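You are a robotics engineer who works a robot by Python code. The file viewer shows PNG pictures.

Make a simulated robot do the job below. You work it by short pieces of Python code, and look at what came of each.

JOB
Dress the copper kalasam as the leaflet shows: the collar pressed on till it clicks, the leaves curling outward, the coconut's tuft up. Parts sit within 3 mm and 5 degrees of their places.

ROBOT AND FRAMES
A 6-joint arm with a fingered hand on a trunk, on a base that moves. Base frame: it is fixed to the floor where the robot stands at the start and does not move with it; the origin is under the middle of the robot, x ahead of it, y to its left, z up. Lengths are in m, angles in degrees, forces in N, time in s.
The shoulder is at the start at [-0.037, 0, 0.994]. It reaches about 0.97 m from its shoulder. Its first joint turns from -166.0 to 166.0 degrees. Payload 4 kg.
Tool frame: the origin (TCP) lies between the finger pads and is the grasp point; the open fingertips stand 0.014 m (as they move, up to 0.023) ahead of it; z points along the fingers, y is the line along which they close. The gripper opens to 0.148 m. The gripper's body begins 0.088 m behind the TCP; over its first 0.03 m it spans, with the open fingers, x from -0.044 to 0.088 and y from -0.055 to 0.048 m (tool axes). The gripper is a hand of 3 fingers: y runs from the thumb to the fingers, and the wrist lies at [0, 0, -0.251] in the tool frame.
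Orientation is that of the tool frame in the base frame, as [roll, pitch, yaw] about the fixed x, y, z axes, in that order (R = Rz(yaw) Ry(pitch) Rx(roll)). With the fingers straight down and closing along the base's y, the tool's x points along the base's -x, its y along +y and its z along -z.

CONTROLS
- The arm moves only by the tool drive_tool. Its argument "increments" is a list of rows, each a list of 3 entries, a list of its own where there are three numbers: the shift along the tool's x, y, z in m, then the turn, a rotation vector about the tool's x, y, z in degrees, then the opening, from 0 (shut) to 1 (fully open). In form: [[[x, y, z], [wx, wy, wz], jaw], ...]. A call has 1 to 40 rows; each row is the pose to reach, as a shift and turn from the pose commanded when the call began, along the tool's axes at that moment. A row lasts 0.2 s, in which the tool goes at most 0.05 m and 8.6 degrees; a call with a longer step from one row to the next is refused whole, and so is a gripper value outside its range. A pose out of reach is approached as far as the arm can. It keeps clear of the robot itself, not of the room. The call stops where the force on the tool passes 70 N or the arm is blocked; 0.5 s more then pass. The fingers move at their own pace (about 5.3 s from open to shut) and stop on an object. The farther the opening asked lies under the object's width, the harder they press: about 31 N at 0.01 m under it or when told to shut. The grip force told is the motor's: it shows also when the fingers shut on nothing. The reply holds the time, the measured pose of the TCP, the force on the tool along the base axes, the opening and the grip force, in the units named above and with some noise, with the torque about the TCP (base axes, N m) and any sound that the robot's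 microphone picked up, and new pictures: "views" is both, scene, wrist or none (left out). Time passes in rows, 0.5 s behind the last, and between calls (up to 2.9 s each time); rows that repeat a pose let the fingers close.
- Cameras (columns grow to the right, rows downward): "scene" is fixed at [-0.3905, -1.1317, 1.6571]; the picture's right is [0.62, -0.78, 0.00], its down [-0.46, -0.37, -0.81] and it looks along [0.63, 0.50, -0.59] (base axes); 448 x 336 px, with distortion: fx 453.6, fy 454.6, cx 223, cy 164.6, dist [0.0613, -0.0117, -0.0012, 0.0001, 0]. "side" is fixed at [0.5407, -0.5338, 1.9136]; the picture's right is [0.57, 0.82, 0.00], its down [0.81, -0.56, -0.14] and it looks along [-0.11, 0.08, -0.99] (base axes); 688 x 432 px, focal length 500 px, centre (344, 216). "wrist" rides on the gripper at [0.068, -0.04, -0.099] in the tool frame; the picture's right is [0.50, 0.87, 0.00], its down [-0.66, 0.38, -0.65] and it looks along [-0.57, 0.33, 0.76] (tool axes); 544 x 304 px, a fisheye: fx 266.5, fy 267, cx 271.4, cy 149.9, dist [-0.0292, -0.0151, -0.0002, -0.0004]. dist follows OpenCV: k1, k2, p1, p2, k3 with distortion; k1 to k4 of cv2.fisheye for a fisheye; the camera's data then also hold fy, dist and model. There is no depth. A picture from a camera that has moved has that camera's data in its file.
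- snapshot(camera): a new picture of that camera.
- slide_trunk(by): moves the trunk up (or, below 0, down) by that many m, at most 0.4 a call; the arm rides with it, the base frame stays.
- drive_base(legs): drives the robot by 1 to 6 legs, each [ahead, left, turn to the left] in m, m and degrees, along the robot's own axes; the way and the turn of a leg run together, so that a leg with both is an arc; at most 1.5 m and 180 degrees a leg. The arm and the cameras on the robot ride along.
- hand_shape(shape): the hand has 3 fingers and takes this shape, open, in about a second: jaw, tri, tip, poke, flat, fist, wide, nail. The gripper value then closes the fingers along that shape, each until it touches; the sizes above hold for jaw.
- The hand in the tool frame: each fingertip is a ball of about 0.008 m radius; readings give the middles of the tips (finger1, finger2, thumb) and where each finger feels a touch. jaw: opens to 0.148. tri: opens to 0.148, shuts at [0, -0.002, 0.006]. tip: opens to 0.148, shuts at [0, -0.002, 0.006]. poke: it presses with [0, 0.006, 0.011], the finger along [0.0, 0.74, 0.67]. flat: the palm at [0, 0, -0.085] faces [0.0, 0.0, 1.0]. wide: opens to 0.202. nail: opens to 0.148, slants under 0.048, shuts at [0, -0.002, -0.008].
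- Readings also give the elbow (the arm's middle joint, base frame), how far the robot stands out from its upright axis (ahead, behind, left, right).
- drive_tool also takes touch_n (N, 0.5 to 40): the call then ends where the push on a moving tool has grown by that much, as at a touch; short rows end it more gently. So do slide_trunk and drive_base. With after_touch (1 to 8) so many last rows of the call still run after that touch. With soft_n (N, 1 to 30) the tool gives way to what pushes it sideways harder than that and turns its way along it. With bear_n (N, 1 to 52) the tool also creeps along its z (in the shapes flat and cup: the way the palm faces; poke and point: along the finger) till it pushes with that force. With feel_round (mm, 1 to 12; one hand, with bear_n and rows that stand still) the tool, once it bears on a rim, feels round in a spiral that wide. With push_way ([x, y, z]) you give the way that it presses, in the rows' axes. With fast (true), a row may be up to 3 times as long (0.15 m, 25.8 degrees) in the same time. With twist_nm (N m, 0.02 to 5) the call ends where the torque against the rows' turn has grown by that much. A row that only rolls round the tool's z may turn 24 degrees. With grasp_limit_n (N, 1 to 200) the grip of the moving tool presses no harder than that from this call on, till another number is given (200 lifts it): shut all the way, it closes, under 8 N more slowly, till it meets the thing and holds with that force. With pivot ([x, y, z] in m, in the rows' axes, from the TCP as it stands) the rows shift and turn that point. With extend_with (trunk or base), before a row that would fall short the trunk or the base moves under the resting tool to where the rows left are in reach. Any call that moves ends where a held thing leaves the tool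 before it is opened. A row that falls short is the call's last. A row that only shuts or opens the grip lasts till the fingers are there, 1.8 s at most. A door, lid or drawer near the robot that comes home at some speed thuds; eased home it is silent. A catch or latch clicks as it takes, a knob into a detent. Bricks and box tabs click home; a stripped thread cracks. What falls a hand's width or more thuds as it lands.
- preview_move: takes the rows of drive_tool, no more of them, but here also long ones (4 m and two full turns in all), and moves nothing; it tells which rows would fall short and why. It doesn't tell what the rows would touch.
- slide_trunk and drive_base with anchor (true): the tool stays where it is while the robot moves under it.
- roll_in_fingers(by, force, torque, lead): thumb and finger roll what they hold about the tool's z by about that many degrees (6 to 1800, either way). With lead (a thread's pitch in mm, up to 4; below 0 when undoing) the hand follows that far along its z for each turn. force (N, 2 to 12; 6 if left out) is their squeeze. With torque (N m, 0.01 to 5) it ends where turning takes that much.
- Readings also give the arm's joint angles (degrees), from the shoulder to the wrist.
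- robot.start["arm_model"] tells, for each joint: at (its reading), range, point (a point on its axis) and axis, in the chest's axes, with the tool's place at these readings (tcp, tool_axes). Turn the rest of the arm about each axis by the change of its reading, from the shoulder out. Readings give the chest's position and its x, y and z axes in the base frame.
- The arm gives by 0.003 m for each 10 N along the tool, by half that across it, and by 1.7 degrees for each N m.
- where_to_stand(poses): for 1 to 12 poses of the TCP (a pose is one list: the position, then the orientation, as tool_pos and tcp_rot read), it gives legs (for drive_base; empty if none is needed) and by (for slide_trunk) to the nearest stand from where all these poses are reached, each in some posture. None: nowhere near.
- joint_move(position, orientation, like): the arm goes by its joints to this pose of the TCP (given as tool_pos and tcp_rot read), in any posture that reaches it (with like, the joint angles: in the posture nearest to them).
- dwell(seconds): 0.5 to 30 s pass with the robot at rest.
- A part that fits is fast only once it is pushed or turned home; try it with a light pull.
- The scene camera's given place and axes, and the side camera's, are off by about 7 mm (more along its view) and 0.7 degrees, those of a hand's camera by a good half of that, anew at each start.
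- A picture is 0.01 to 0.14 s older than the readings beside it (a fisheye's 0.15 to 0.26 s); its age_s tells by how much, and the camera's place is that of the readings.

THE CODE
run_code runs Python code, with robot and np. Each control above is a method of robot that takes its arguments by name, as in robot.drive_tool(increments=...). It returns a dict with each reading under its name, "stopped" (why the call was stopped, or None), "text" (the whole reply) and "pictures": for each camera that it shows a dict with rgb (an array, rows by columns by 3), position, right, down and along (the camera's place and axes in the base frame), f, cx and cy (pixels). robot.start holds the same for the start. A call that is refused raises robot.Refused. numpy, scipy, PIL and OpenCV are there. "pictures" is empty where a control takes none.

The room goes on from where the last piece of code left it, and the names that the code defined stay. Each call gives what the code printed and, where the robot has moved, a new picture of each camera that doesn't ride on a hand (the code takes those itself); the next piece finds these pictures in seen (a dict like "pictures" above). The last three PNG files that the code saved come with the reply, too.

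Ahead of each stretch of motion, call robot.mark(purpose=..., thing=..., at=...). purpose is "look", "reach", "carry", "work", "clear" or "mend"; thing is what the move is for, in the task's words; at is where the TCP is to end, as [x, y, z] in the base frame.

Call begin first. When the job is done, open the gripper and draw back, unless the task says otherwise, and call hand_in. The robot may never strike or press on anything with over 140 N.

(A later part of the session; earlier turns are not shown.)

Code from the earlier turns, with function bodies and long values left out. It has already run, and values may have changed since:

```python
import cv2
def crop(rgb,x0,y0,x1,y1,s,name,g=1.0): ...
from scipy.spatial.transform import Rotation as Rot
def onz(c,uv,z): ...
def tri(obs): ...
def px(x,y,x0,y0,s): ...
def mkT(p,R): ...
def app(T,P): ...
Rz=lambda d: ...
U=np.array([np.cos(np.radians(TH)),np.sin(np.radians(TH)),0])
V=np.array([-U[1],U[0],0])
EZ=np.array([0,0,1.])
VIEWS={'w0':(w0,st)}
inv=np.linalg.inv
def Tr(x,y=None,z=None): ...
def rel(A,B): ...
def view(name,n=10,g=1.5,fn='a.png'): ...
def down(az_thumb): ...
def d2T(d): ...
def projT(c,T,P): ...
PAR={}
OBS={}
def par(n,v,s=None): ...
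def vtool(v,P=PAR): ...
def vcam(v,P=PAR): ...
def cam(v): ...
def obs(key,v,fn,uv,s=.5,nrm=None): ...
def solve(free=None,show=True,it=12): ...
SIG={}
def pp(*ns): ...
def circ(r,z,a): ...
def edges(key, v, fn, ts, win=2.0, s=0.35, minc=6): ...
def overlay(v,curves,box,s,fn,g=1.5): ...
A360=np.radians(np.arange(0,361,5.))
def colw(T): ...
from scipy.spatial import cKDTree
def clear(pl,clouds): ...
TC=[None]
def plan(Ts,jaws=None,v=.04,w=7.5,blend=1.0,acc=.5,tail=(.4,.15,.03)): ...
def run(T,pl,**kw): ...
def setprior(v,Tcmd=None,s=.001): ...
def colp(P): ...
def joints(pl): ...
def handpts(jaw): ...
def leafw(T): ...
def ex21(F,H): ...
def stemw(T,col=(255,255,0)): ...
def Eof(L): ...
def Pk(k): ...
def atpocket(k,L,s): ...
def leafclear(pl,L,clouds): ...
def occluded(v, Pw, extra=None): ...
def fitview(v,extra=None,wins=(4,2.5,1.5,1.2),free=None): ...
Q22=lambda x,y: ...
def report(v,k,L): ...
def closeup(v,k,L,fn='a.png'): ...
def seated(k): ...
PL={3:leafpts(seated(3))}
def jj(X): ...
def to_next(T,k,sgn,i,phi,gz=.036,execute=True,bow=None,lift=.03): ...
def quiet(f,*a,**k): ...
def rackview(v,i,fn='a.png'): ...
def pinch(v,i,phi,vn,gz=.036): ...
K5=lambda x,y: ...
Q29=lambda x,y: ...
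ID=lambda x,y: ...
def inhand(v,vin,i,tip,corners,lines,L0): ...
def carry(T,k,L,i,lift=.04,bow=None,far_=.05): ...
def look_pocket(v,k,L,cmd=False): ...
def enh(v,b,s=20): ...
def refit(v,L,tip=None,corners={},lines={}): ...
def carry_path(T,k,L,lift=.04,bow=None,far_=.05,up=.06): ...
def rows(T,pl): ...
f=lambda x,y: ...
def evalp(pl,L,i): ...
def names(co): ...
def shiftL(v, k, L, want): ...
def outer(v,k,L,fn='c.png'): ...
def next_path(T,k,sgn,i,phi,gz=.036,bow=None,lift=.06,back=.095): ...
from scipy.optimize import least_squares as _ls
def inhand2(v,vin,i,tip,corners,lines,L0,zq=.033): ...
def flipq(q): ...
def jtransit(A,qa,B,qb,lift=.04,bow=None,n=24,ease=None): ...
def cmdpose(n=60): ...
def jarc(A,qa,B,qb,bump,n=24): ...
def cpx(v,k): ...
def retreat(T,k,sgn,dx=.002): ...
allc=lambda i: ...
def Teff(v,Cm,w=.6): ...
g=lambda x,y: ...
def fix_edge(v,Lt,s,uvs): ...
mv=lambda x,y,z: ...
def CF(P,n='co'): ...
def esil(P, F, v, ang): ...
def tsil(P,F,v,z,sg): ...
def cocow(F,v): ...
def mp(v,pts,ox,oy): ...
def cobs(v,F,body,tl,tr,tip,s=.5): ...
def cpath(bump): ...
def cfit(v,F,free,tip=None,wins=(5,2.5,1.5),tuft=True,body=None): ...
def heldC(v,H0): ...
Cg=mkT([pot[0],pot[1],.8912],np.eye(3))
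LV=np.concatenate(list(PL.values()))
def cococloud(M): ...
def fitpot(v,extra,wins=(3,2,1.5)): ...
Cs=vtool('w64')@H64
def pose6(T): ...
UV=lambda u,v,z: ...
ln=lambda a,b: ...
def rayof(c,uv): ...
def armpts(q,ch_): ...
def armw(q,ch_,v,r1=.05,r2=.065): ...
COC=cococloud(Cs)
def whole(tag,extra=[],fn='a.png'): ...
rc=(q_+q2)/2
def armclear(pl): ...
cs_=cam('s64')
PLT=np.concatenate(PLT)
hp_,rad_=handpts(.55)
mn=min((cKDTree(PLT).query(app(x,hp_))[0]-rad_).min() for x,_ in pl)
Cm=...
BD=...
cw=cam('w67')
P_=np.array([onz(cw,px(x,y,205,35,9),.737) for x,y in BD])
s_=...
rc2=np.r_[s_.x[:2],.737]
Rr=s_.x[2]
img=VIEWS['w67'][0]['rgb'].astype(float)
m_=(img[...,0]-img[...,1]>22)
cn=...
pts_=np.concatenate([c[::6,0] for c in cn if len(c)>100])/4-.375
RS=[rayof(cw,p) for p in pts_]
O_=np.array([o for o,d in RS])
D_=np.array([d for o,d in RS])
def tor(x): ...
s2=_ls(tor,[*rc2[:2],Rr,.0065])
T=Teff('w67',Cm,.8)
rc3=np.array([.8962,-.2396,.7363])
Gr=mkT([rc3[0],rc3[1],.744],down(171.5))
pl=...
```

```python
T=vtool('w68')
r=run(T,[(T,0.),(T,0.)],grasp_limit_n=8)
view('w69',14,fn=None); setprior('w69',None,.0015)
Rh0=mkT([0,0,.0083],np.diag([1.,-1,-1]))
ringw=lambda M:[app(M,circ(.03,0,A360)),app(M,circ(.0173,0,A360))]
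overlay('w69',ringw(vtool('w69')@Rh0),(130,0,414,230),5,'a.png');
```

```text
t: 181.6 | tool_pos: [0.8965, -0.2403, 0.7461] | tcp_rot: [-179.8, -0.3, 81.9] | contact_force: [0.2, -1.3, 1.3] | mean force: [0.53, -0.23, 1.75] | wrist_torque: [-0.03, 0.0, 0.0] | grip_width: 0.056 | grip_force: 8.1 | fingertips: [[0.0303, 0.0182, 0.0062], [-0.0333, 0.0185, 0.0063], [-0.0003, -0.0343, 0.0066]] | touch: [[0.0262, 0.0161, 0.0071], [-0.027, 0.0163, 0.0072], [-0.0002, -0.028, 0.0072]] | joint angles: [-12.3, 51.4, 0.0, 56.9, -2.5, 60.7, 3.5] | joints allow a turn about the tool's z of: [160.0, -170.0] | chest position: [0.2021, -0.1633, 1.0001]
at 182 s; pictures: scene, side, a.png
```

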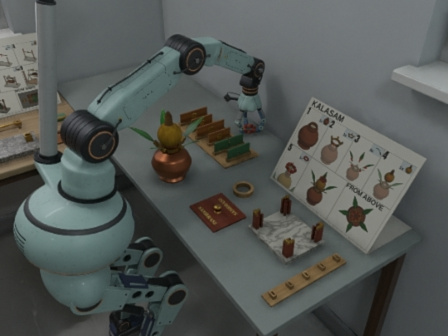

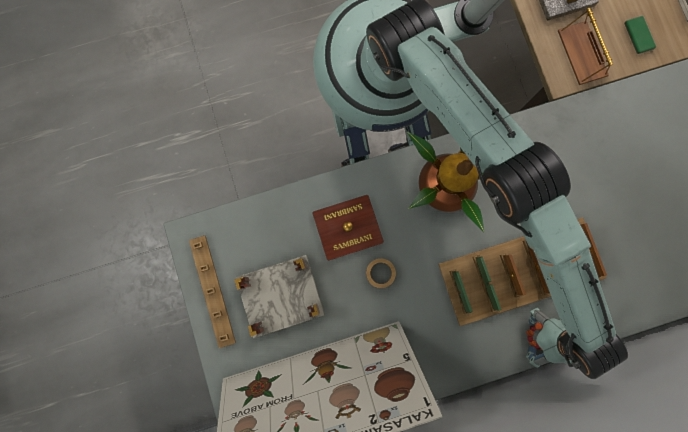

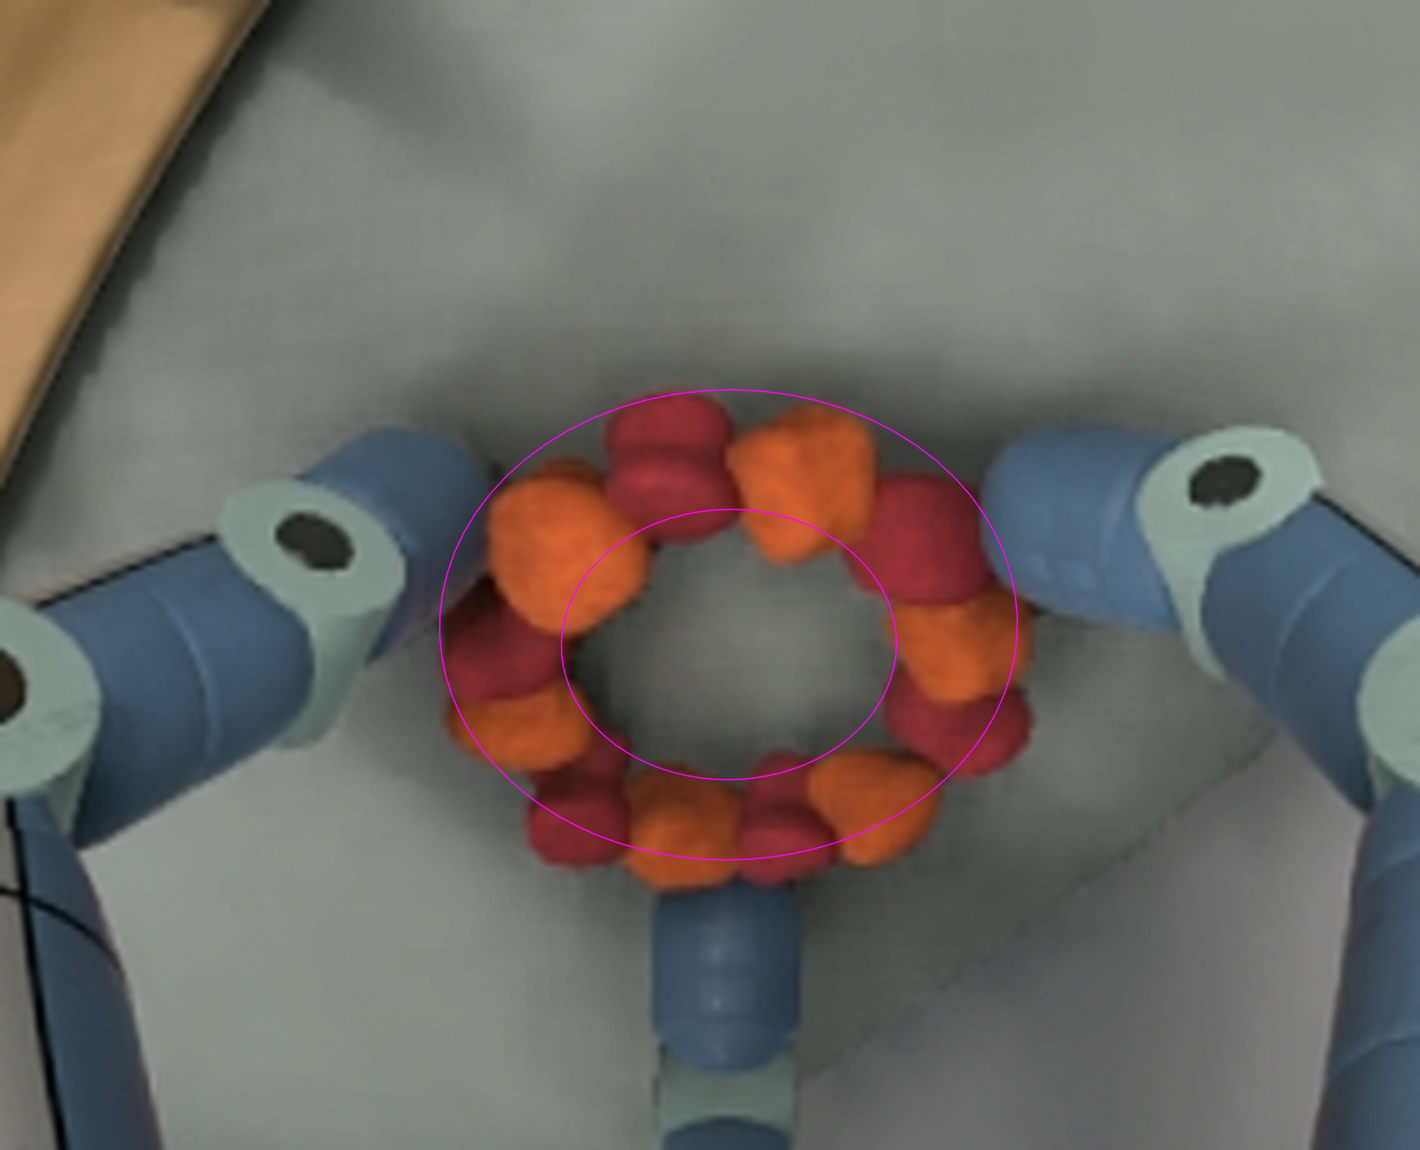

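```python
T=vtool('w69')
robot.mark(purpose='carry',thing='flower ring',at=[.491,-.213,.939])
r=run(T,plan([T,Tr(0,0,.016)@T],v=.007,acc=.4))
view('w70',14,fn=None); setprior('w70',None,.0015)
def ringmask(v):
    img=VIEWS[v][0]['rgb'].astype(float); return (img[...,0]-img[...,1])/(img[...,0]+img[...,1]+10)
def ringshift(va,vb):
    a=np.clip(ringmask(va),0,.25)[70:190,210:345].astype(np.float32); b=np.clip(ringmask(vb),0,.25)[70:190,210:345].astype(np.float32)
    cc_,M=cv2.findTransformECC(a,b,np.eye(2,3,dtype=np.float32),cv2.MOTION_AFFINE,(3,200,1e-6),None,3)
    P=np.array([[25,40,1],[110,45,1],[65,100,1]]); print(cc_,(P@M.T-P[:,:2]).round(2).tolist())
ringshift('w69','w70')
overlay('w70',ringw(vtool('w70')@Rh0),(130,0,414,230),5,'a.png');
```

```text
t: 182.8 | tool_pos: [0.8957, -0.2397, 0.7623] | tcp_rot: [-179.7, -0.3, 81.9] | contact_force: [0.1, 0.0, 0.8] | wrist_torque: [0.01, 0.0, 0.03] | grip_width: 0.056 | grip_force: 7.7 | fingertips: [[0.0311, 0.0191, 0.0061], [-0.0333, 0.0185, 0.0063], [-0.0003, -0.0343, 0.0066]] | touch: [[0.026, 0.0153, 0.0073], [-0.0278, 0.0165, 0.0058], [0.0006, -0.0294, 0.0066]] | joint angles: [-12.4, 50.1, 0.0, 56.6, -2.4, 62.2, 3.6] | joints allow a turn about the tool's z of: [160.0, -170.0] | chest position: [0.2022, -0.1633, 1.0002]
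0.9983632998793387 [[0.04, 0.09], [-0.34, 0.48], [-0.37, 0.08]]
at 183 s; pictures: scene, side, a.png
```

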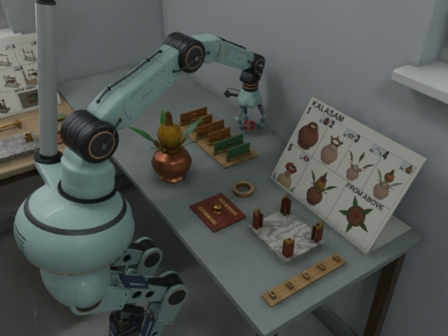

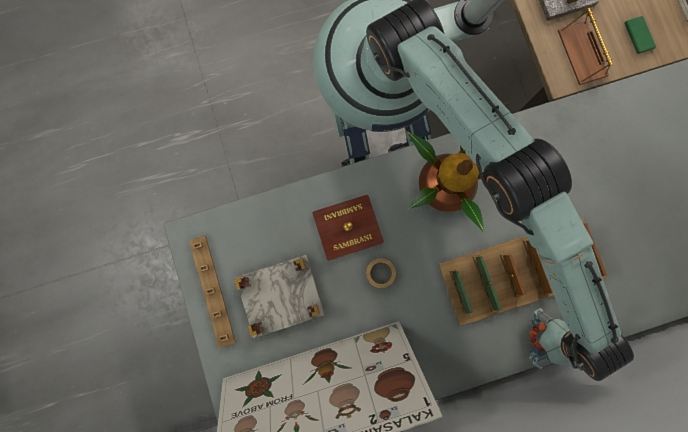

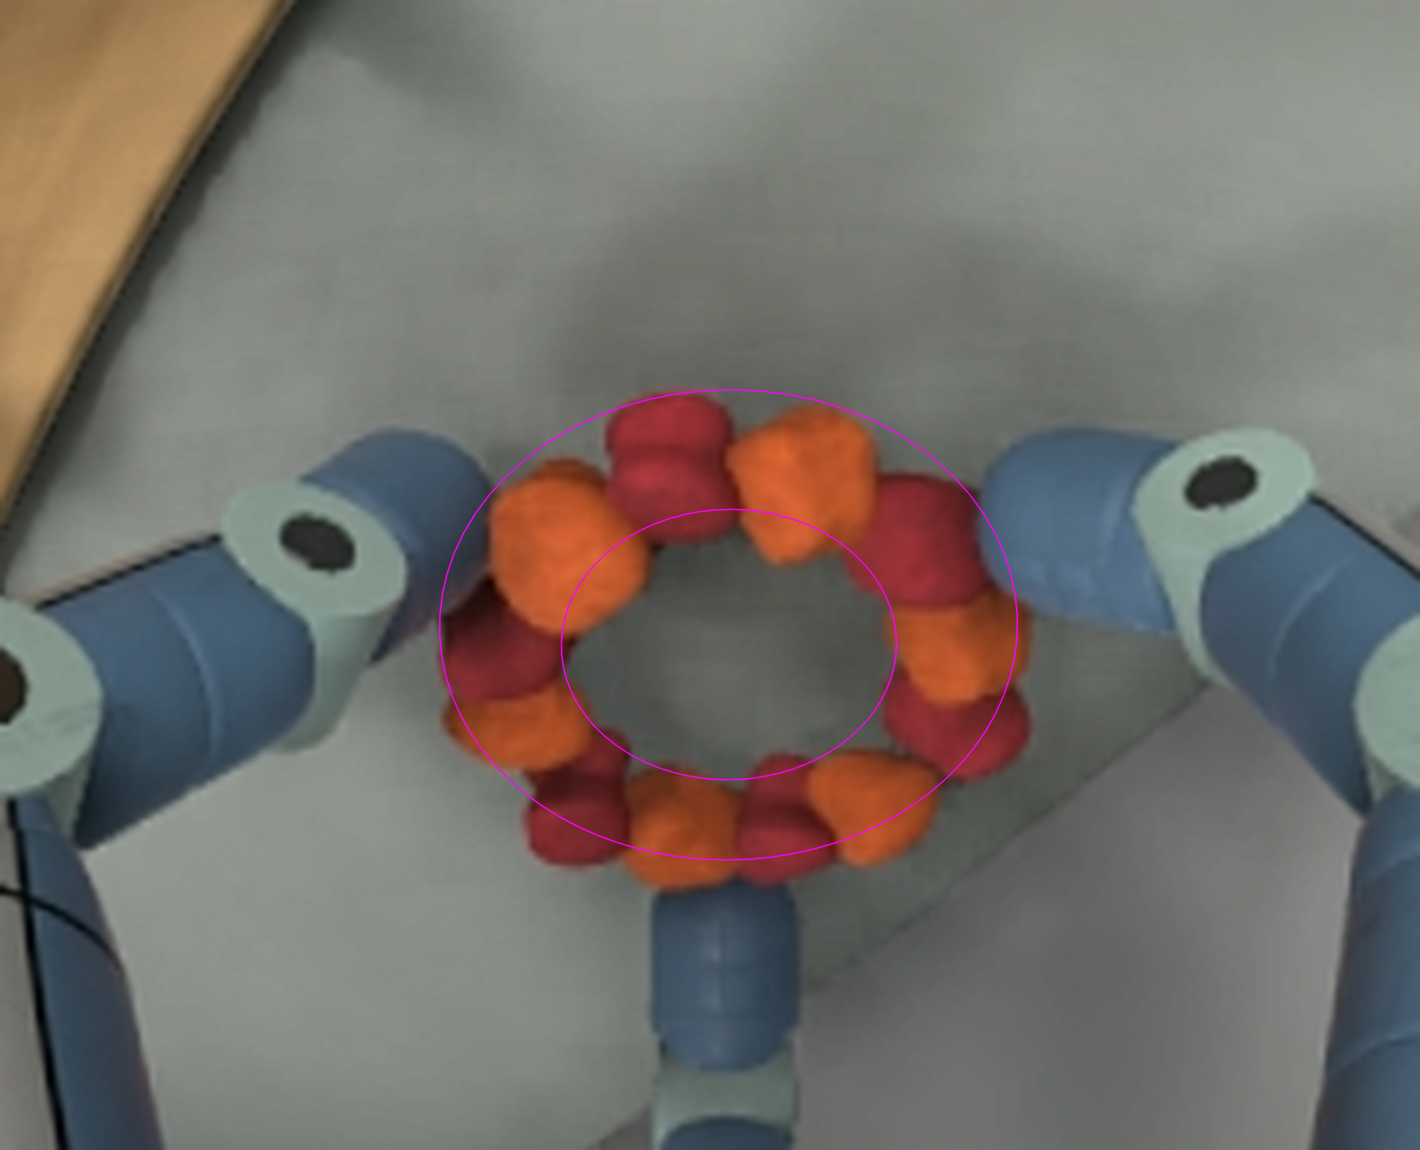

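```python
def ringfit(v,M0,box=(210,65,345,190),pri=(.003,.003,.003,.05,.05),use=None):
    img=VIEWS[v][0]['rgb'].astype(float); m_=(img[...,0]-img[...,1]>22)&(img[...,0]>1.6*img[...,1]) if use is None else use(img)
    mm=np.zeros_like(m_); mm[box[1]:box[3],box[0]:box[2]]=1; m_=m_&mm
    cn,_h=cv2.findContours(cv2.resize(m_.astype(np.uint8),None,fx=4,fy=4,interpolation=cv2.INTER_NEAREST),cv2.RETR_CCOMP,cv2.CHAIN_APPROX_NONE)
    q=np.concatenate([c[::8,0] for c in cn if len(c)>100])/4-.375; cw=cam(v); RS=[rayof(cw,p) for p in q]; O_=np.array([o for o,d in RS]); D_=np.array([d for o,d in RS])
    Mx=lambda x:M0@d2T(np.r_[x,0])
    s=_ls(lambda x:np.r_[(np.linalg.norm(np.cross(app(Mx(x),circ(.0236,0,A360))[None]-O_[:,None],D_[:,None]),axis=2).min(1)-.0063)*1e3/4,x/np.array(pri)],np.zeros(5))
    print('ring fit',(s.x[:3]*1e3).round(1),np.degrees(s.x[3:]).round(1)); return Mx(s.x)
Mh=ringfit('w70',vtool('w70')@Rh0,pri=(.003,.003,.002,.005,.005)); print((inv(vtool('w70'))@Mh)[:3,3])
T=cmdpose()
Rh=mkT([-.0008,.0013,.0085],vtool('w69')[:3,:3].T)
rz=np.sqrt((.039+.0063)**2-.0236**2); Rg=mkT(app(Cs,[0,0,rz]),np.eye(3)); print(Rg[:3,3]); tipw=app(Cs,[0,0,.082])
Gt=mkT(tipw+[0,0,.014],np.eye(3))@inv(Rh); p0=T[:3,3]; d_=(Gt[:3,3]-p0)*[1,1,0]; R0_=T[:3,:3]
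W=[T,mkT(p0+[0,0,.06]+.02*d_,R0_),mkT(p0*[1,1,0]+[0,0,.91]+.2*d_,R0_),mkT(p0*[1,1,0]+[0,0,1.015]+.58*d_,Gt[:3,:3]),mkT(p0*[1,1,0]+[0,0,1.045]+.85*d_,Gt[:3,:3]),Tr(0,0,.035)@Gt,Gt]
pl=plan(W,v=.034,acc=.35,tail=(.45,.18,.05,.01)); joints(pl)
clear([(x,.38) for x,_ in pl],{'placed':LV,'coco':np.r_[COC,[tipw]],'plates':PLT}); armclear(pl)
cl_=[int(1e3*(cKDTree(np.r_[LV,COC,[tipw],PLT]).query(app(x@Rh,circ(.0236,0,A360[::6])))[0].min()-.008)) for x,_ in pl]; print(cl_)
ok=robot.preview_move(increments=rows(T,pl+[(Rg@inv(Rh)@Tr(0,0,.005),0)]))['text'].split('\n')[0]; print(ok)
```

```text
ring fit [-1.6 -2.2  0.2] [ 0. -0.]
[-0.0016  0.0022  0.0081]
n 45 rms 0.29 cmd-reading (tool axes) [0.37 0.31 1.55] [-0.19 -0.1   0.28] tips [[31.0, 19.0, 6.0], [-32.9, 19.0, 6.1], [0.0, -34.0, 6.1]]
[ 0.4917 -0.2126  0.9304]
rows 22 min [-13. -27.   0.  56.  -3.  63.   3.] max [-12.  50.   0. 131.  -2.  71.   4.] step [0. 5. 0. 5. 0. 3. 0.] reach 0.671
placed [230, 225, 209, 187, 164, 145, 128, 112, 97, 82, 77, 83, 94, 97, 108, 122, 126, 115, 104, 99, 98, 98]
coco [306, 300, 289, 271, 251, 233, 215, 196, 179, 158, 139, 124, 101, 79, 65, 56, 50, 41, 30, 25, 24, 24]
plates [41, 48, 54, 57, 72, 94, 117, 136, 154, 173, 191, 209, 224, 240, 259, 276, 286, 283, 274, 270, 269, 269]
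arm to dressed pot [67, 74, 87, 99, 105, 110, 114, 117, 118, 119, 119, 119, 119, 119, 119, 119, 119, 119, 119, 119, 119, 119]
[62, 60, 58, 62, 74, 92, 113, 131, 107, 89, 80, 80, 86, 88, 70, 57, 44, 32, 21, 16, 14, 14]
every row is in reach
at 183 s; pictures: scene, side
```

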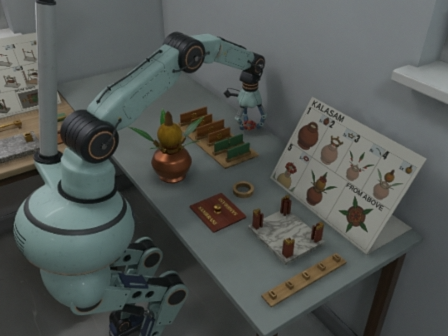

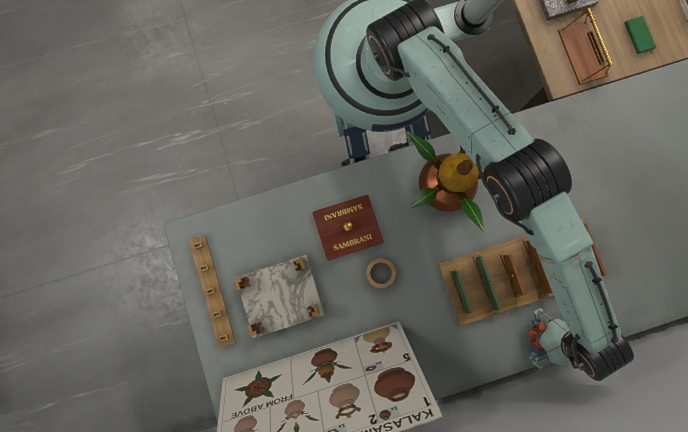

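```python
robot.mark(purpose='carry',thing='flower ring',at=list((Rg@inv(Rh))[:3,3]))
r=run(T,pl)
view('w71',14,fn=None); setprior('w71',TC[0],.002); Cm=cmdpose()
overlay('w71',ringw(vtool('w71')@Rh)+cocow(lambda P:Cs,'w71')+sum([leafw(seated(m)) for m in PL],[])+colw(colp(PAR)),(110,0,434,230),5,'a.png');
crop(VIEWS['w71'][0]['rgb'],200,0,350,190,7,'b.png',1.6);
```

```text
t: 187.3 | tool_pos: [0.4919, -0.2118, 0.9968] | tcp_rot: [-179.7, -0.3, 81.9] | contact_force: [0.2, -1.6, -0.1] | wrist_torque: [0.0, 0.02, -0.02] | grip_width: 0.056 | grip_force: 7.6 | fingertips: [[0.0312, 0.0187, 0.0064], [-0.0333, 0.0185, 0.0063], [-0.0003, -0.0343, 0.0066]] | touch: [[0.0253, 0.0157, 0.0071], [-0.0284, 0.0166, 0.0063], [-0.0007, -0.0292, 0.0068]] | joint angles: [-11.6, -26.6, 0.0, 131.3, -2.2, 64.3, 2.6] | joints allow a turn about the tool's z of: [170.0, -170.0] | chest position: [0.2021, -0.1633, 1.0002]
n 51 rms 0.28 cmd-reading (tool axes) [ 0.49 -0.75  0.74] [-0.19  0.02  0.  ] tips [[31.0, 18.0, 6.0], [-33.0, 18.9, 6.1], [-0.1, -34.1, 6.0]]
at 187 s; pictures: scene, side, a.png, b.png
```

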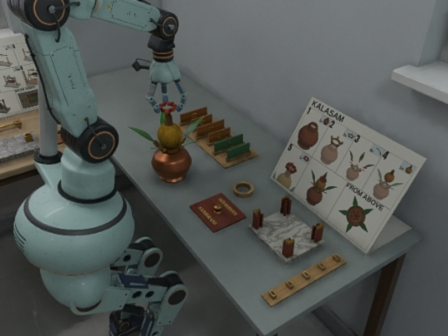

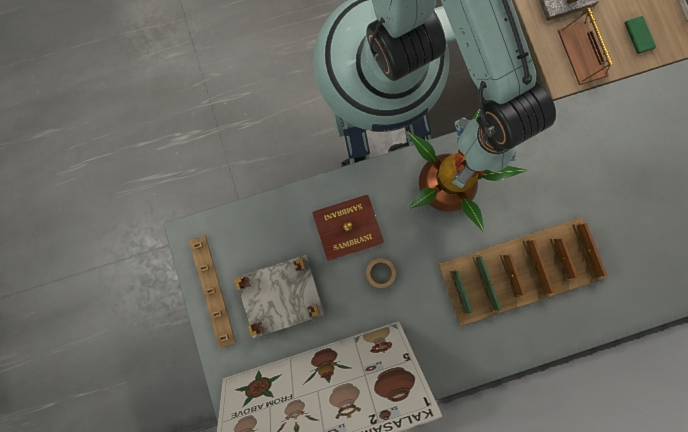

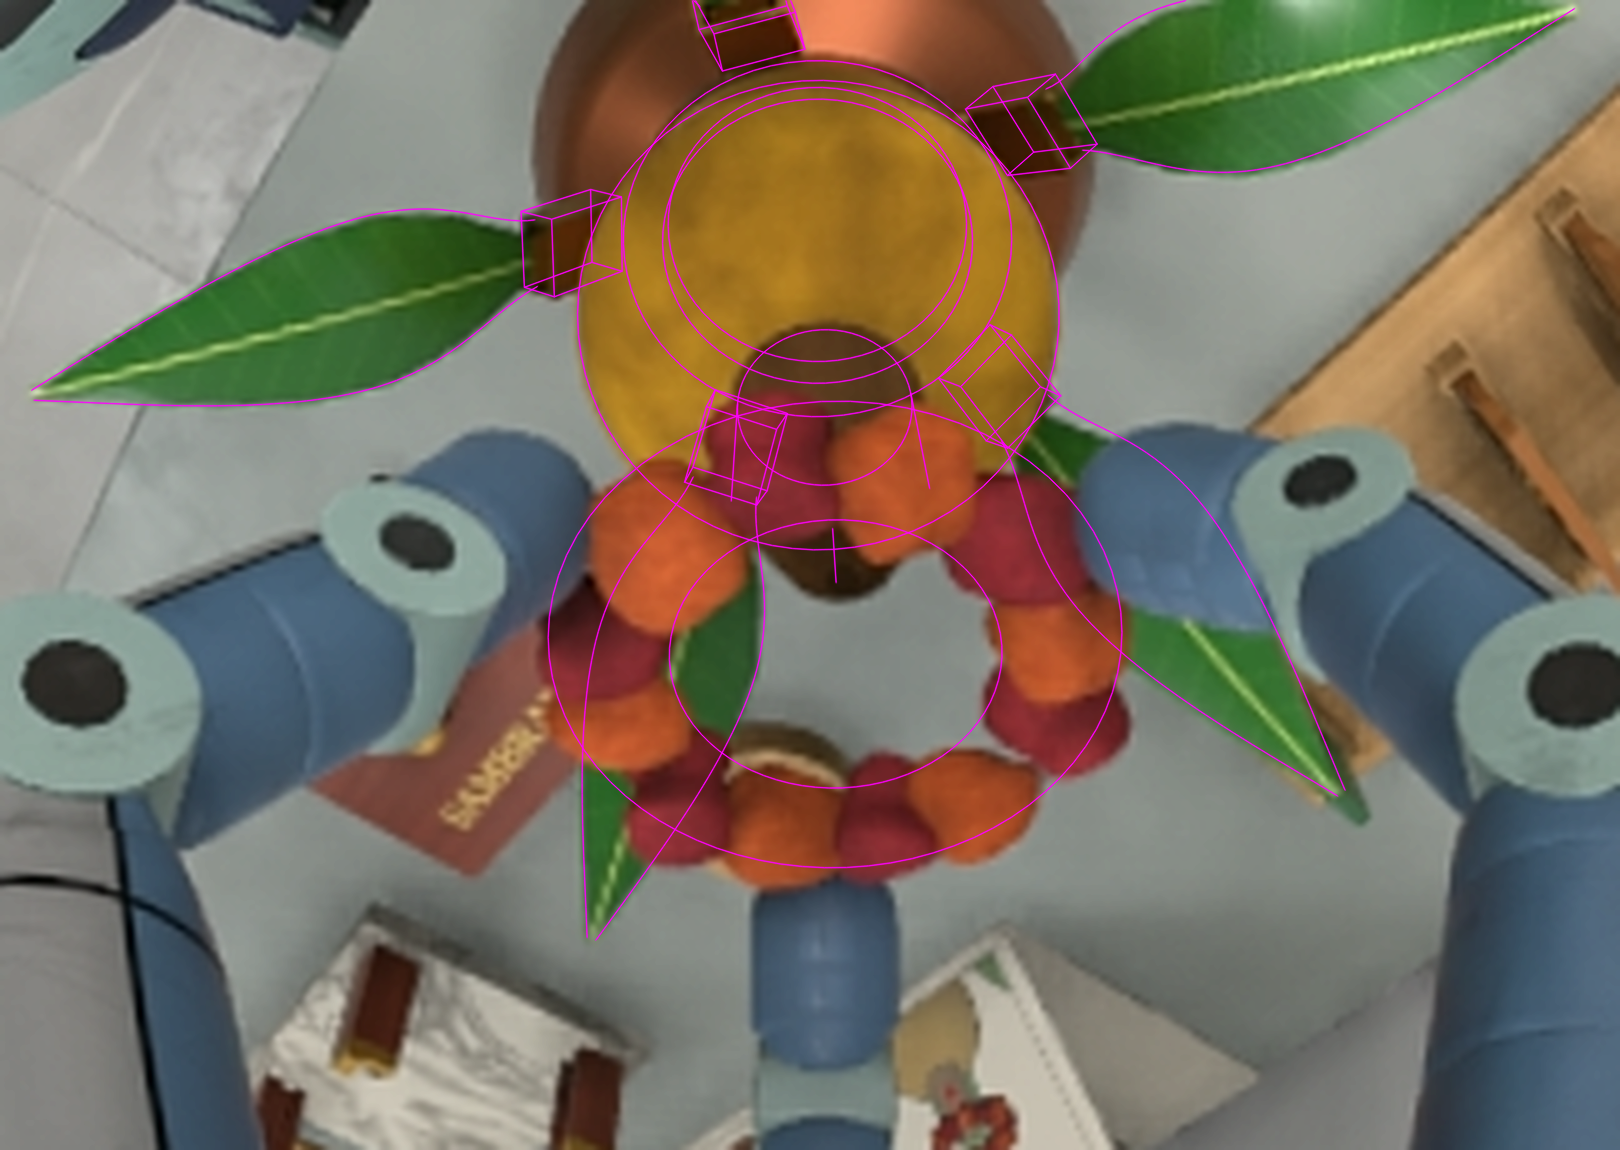

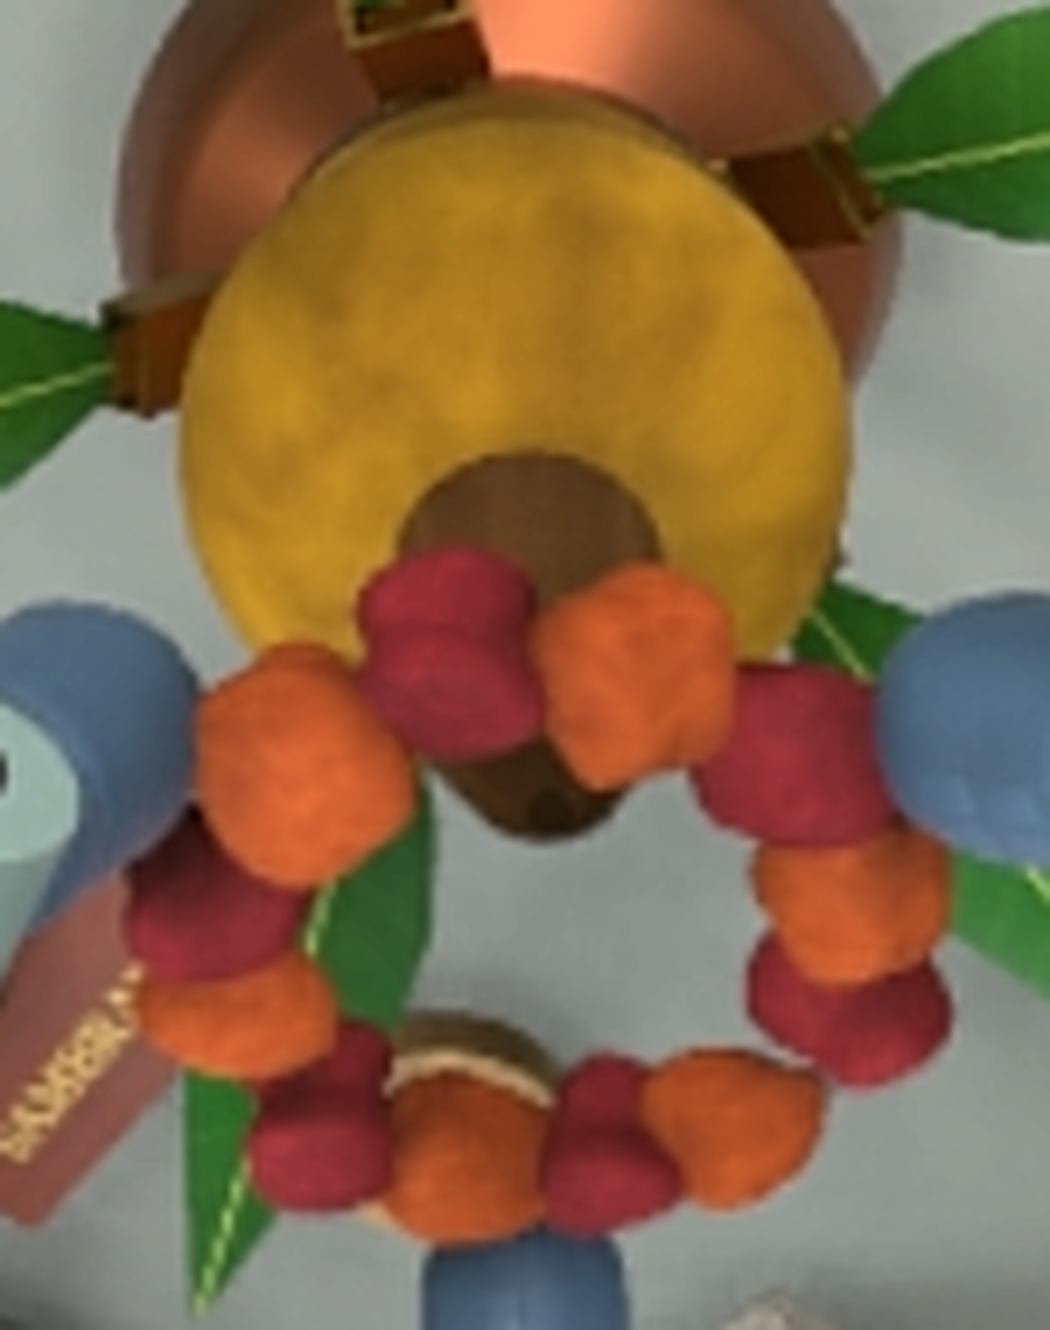

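```python
ringcloud=lambda M:app(M,np.concatenate([circ(.0236+.006*np.cos(a),.006*np.sin(a),A360[::6]) for a in np.arange(0,6.28,.6)]))
def seatfit(v,tip=None,body=None,base=True):
    ex=ringcloud(vtool(v)@Rh)
    fitpot(v,np.concatenate([COC,LV,ex]))
    F=lambda P:CF(P,'cf')
    for win in (3,2,1.5):
        a_=np.radians(np.arange(30,331,6) if body is None else body); a_=a_[~occluded(v,esil(PAR,F,v,a_),ex)]
        n1=edges('cb',v,(lambda P,a:esil(P,F,v,a)),a_,win,.5)
        if base:
            c_=app(inv(F(PAR)),vcam(v)[:3,3]); az_=np.arctan2(c_[1],c_[0]); b_=az_+np.radians(np.arange(-70,71,10)); b_=b_[~occluded(v,app(F(PAR),circ(*PAR['ct'],b_)),ex)]
            if len(b_): edges('cbase',v,(lambda P,a:app(F(P),circ(P['ct'][0],P['ct'][1],a))),b_,win,.4)
        if tip is not None: obs('ctp',v,(lambda P:app(F(P),np.array([[0,0,P['cs'][3]-.001]]))),[tip],.6)
        solve(['cf','d_'+v],show=win==1.5)
    print(n1,PAR['cf'][:3],np.degrees(PAR['cf'][3:]),np.degrees(SIG['cf'][3:])); pp('d_'+v)
par('cf',[*Cs[:3,3],*np.radians(rel(Cg,Cs)[1][:2])],[.0005]*3+[.02]*2)
seatfit('w71',px(550,805,200,0,7))
Cs2=CF(PAR,'cf'); Rh=mkT([-.001,.0014,.0085],Rh[:3,:3])
Rg=mkT(app(Cs2,[0,0,rz]),Rot.from_rotvec(np.r_[PAR['cf'][3:]*.6,0]).as_matrix())
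T=Teff('w71',Cm,.8); print('ring vs seat',rel(Rg,T@Rh))
yaw_=rel(Rg,T@Rh)[1][2]; Gq=Rg@mkT([0,0,0],Rz(yaw_))@inv(Rh)
pl=plan([T,Tr(Cs2[:3,2]*.035)@Gq,Tr(Cs2[:3,2]*.008)@Gq],v=.005,acc=.6,tail=(.5,.15,.02)); print(len(pl))
r=run(T,pl,touch_n=2)
view('w72',14,fn=None); setprior('w72',TC[0],.0012); Cm=cmdpose()
overlay('w72',ringw(vtool('w72')@Rh)+cocow(lambda P:Cs2,'w72')+sum([leafw(seated(m)) for m in PL],[])+colw(colp(PAR)),(110,0,434,230),5,'a.png');
crop(VIEWS['w72'][0]['rgb'],200,10,350,210,7,'b.png',1.6);
```

```text
rms 1.63 bad {('ro', 'w71'): 4.7}
d_w71 [ 0.0006  0.0003  0.0024  0.0003 -0.0003 -0.0011] +- [0.0006 0.0005 0.0018 0.0029 0.0029 0.0024]
rms 1.05 bad {('ro', 'w71'): 5.2, ('ctp', 'w71'): 1.9}
40 [ 0.4909 -0.2134  0.8917] [-1.2517  1.3984] [0.27  0.242]
d_w71 [ 0.0009  0.0001  0.0012  0.0003 -0.0001 -0.0013] +- [0.0004 0.0004 0.0006 0.0028 0.0029 0.0024]
ring vs seat (array([-0.0011, -0.0003,  0.0563]), array([ 0.5719, -0.7348, -0.0104]))
13
t: 190.1 | tool_pos: [0.4922, -0.2123, 0.9481] | tcp_rot: [-179.2, 0.5, 81.8] | contact_force: [-0.9, -0.1, 0.5] | wrist_torque: [0.01, 0.03, 0.07] | grip_width: 0.056 | grip_force: 8.9 | fingertips: [[0.0312, 0.0187, 0.0064], [-0.0333, 0.0185, 0.0063], [-0.0003, -0.0343, 0.0066]] | touch: [[0.0259, 0.0165, 0.007], [-0.0283, 0.0159, 0.0068], [0.0, -0.0289, 0.0068]] | joint angles: [-11.8, -22.5, 0.0, 136.7, -3.3, 55.5, 3.8] | joints allow a turn about the tool's z of: [170.0, -170.0] | chest position: [0.2022, -0.1633, 1.0002]
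n 48 rms 0.28 cmd-reading (tool axes) [ 1.03 -0.49  0.39] [-0.04  0.16 -0.04] tips [[31.0, 18.0, 6.0], [-33.0, 19.0, 5.9], [-0.1, -34.1, 6.0]]
at 190 s; pictures: scene, side, a.png, b.png
```

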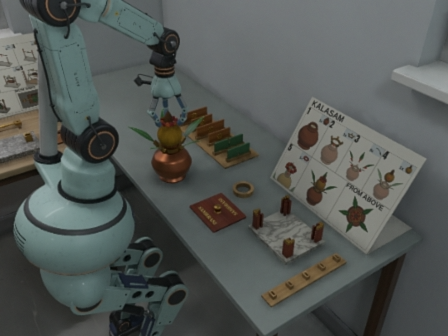

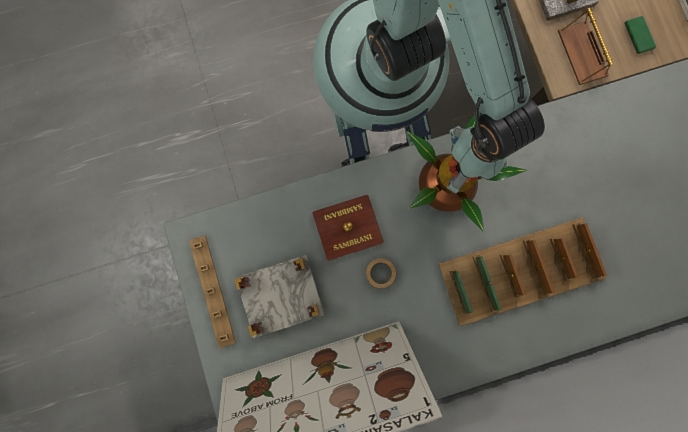

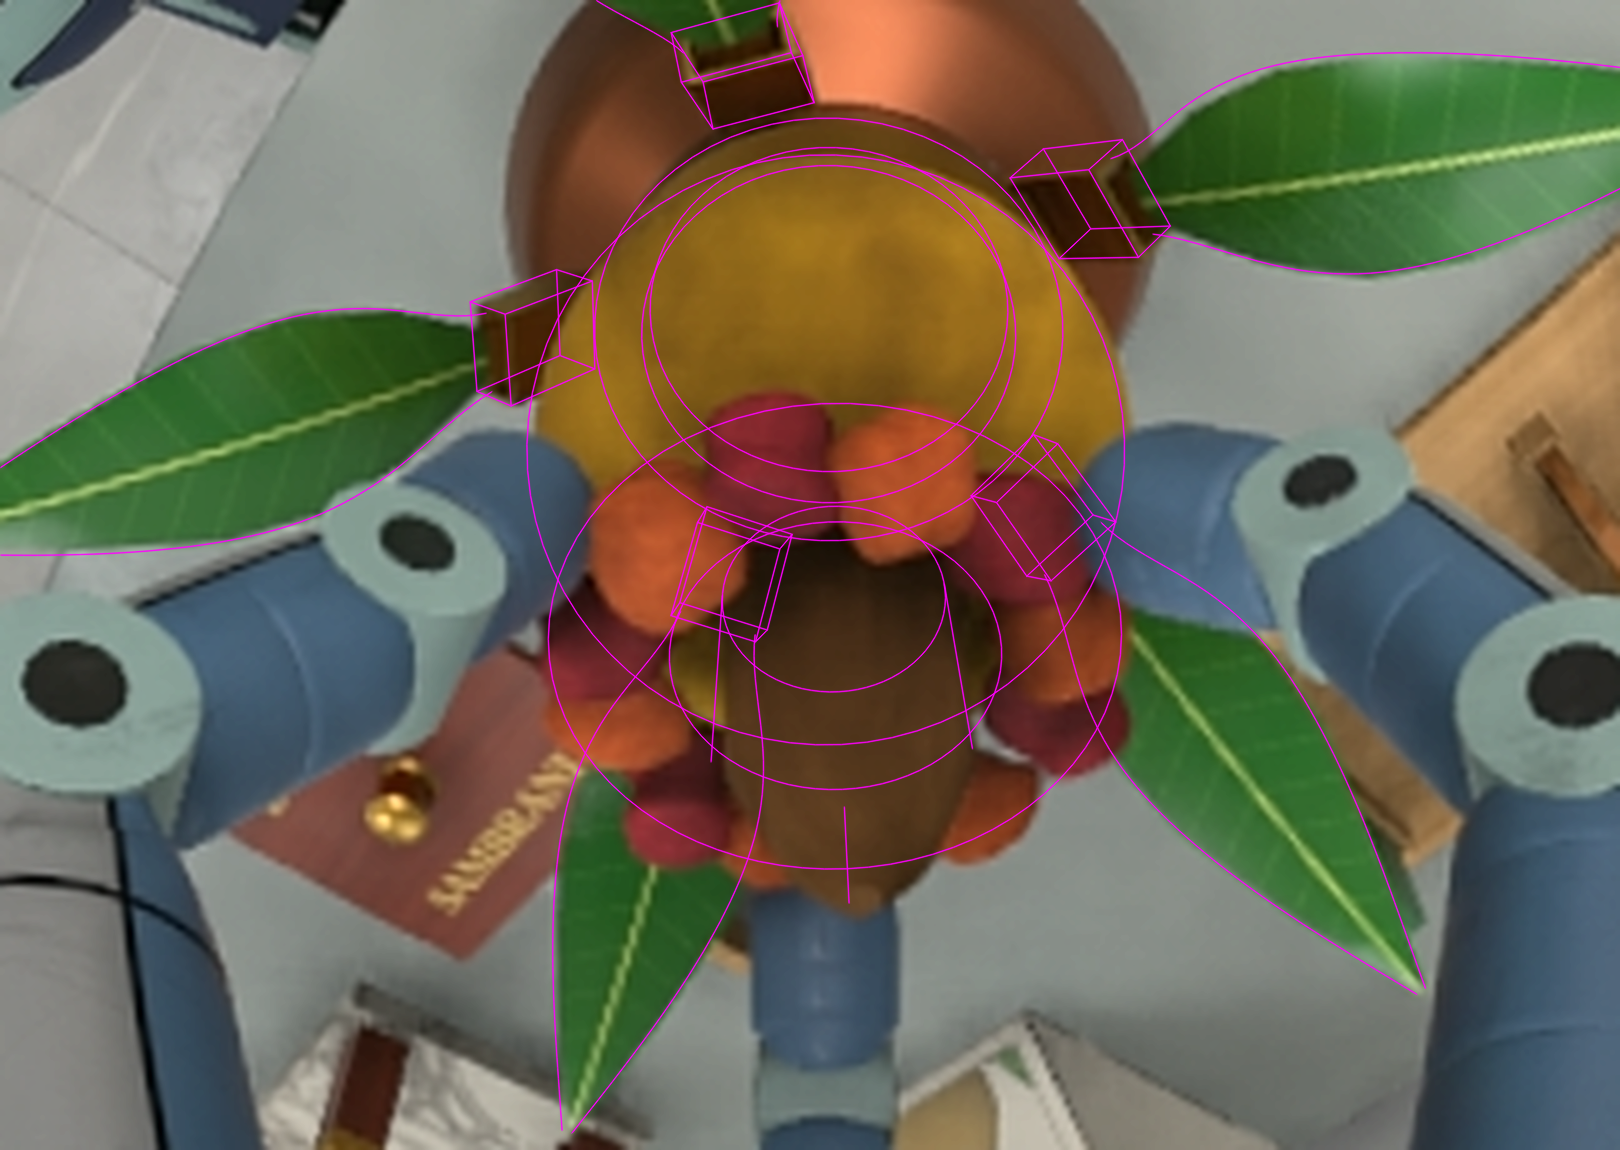

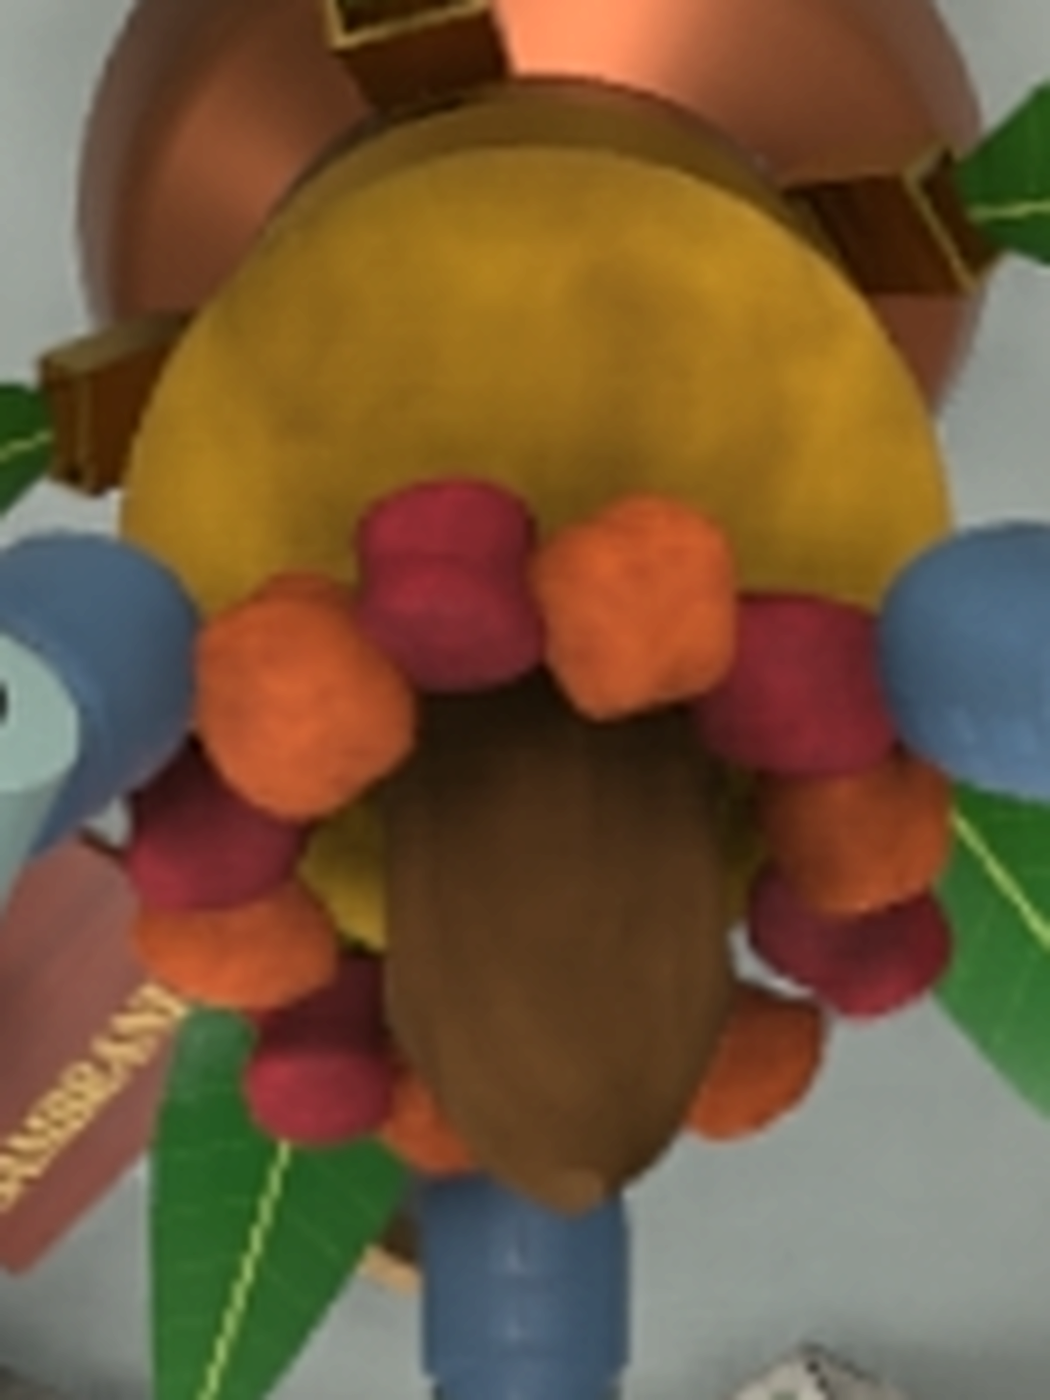

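```python
OBS.pop(('ro','w71'),None)
par('th',[.080],[.002])
seatfit('w72',None,base=False)
for v_,uv in (('w71',px(550,805,200,0,7)),('w72',px(577,1186,200,10,7))): obs('ctp',v_,(lambda P:app(CF(P,'cf'),np.array([[0,0,P['th'][0]]]))),[uv],.6)
OBS.pop(('ro','w72'),None)
solve(['cf','th','d_w71','d_w72']); print(PAR['cf'][:3],np.degrees(PAR['cf'][3:]),PAR['th'])
Cs2=CF(PAR,'cf'); Rg=mkT(app(Cs2,[0,0,rz]),Rot.from_rotvec(np.r_[PAR['cf'][3:]*.6,0]).as_matrix()); Rg[:3,3]=Cs2[:3,3]+Rg[:3,2]*rz
T=Teff('w72',Cm,.8); print('ring vs seat now',rel(Rg,vtool('w72')@Rh),'settled',rel(Rg,T@Rh))
yaw_=rel(Rg,T@Rh)[1][2]; Gq=Rg@mkT([0,0,0],Rz(yaw_))@inv(Rh)
robot.mark(purpose='carry',thing='flower ring',at=list(Gq[:3,3]))
pl=[(Tr(0,0,z)@Gq,0.) for z in (.006,.004,.0025,.0015,.0007,0,-.0007,-.0014,-.0021,-.0028,-.0035)]
r=run(T,pl,touch_n=1.5)
view('w73',14,fn=None); setprior('w73',None,.0012); fitpot('w73',np.concatenate([COC,LV,ringcloud(vtool('w73')@Rh)]))
print('ring vs seat now',rel(Rg,vtool('w73')@Rh))
overlay('w73',ringw(vtool('w73')@Rh)+cocow(lambda P:Cs2,'w73'),(200,10,350,230),6,'a.png');
```

```text
rms 0.57 bad {}
d_w72 [ 0.0002  0.0001  0.0008  0.0006 -0.0003 -0.0016] +- [0.0004 0.0003 0.001  0.0029 0.0029 0.002 ]
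rms 0.85 bad {('ctp', 'w71'): 2.1}
26 [ 0.4909 -0.2133  0.8916] [-1.0706  1.4242] [0.1913 0.1721]
d_w72 [-0.0003  0.0001  0.0016  0.0004  0.0015 -0.0006] +- [0.0002 0.0002 0.0006 0.0027 0.0028 0.0019]
rms 0.76 bad {}
[ 0.4909 -0.2131  0.8918] [-1.0418  1.5577] [0.0798]
ring vs seat now (array([-0.0004, -0.0006,  0.008 ]), array([-0.1269, -0.1759, -0.029 ])) settled (array([-0.0007,  0.0003,  0.0077]), array([-0.1269, -0.1759, -0.029 ]))
t: 191.9 | tool_pos: [0.4929, -0.2111, 0.9418] | tcp_rot: [-179.2, 0.4, 81.8] | contact_force: [0.2, -0.3, 0.7] | wrist_torque: [0.01, -0.03, -0.03] | grip_width: 0.056 | grip_force: 7.6 | fingertips: [[0.0312, 0.0187, 0.0064], [-0.0333, 0.0185, 0.0063], [-0.0003, -0.0343, 0.0066]] | touch: [[0.0261, 0.0148, 0.006], [-0.0281, 0.0159, 0.0061], [0.0004, -0.0288, 0.0069]] | joint angles: [-11.6, -21.8, 0.0, 137.3, -3.3, 54.2, 3.6] | joints allow a turn about the tool's z of: [170.0, -170.0] | chest position: [0.2021, -0.1633, 1.0002] | stopped in row 6: the force on the tool changed by as much as was asked; the commanded pose now lies on the row's line, as far along as the tool got
STOPPED stopped in row 6: the force on the tool changed by as much as was asked; the commanded pose now lies on the row's line, as far along as the tool got
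rms 0.3 bad {}
d_w73 [ 0.0007 -0.0011  0.0005  0.0011 -0.0006 -0.0015] +- [0.0004 0.0003 0.001  0.0029 0.0029 0.0019]
ring vs seat now (array([ 0.0004, -0.0006,  0.0023]), array([0.0012, 0.0057, 0.0832]))
at 192 s; pictures: scene, side, a.png
```

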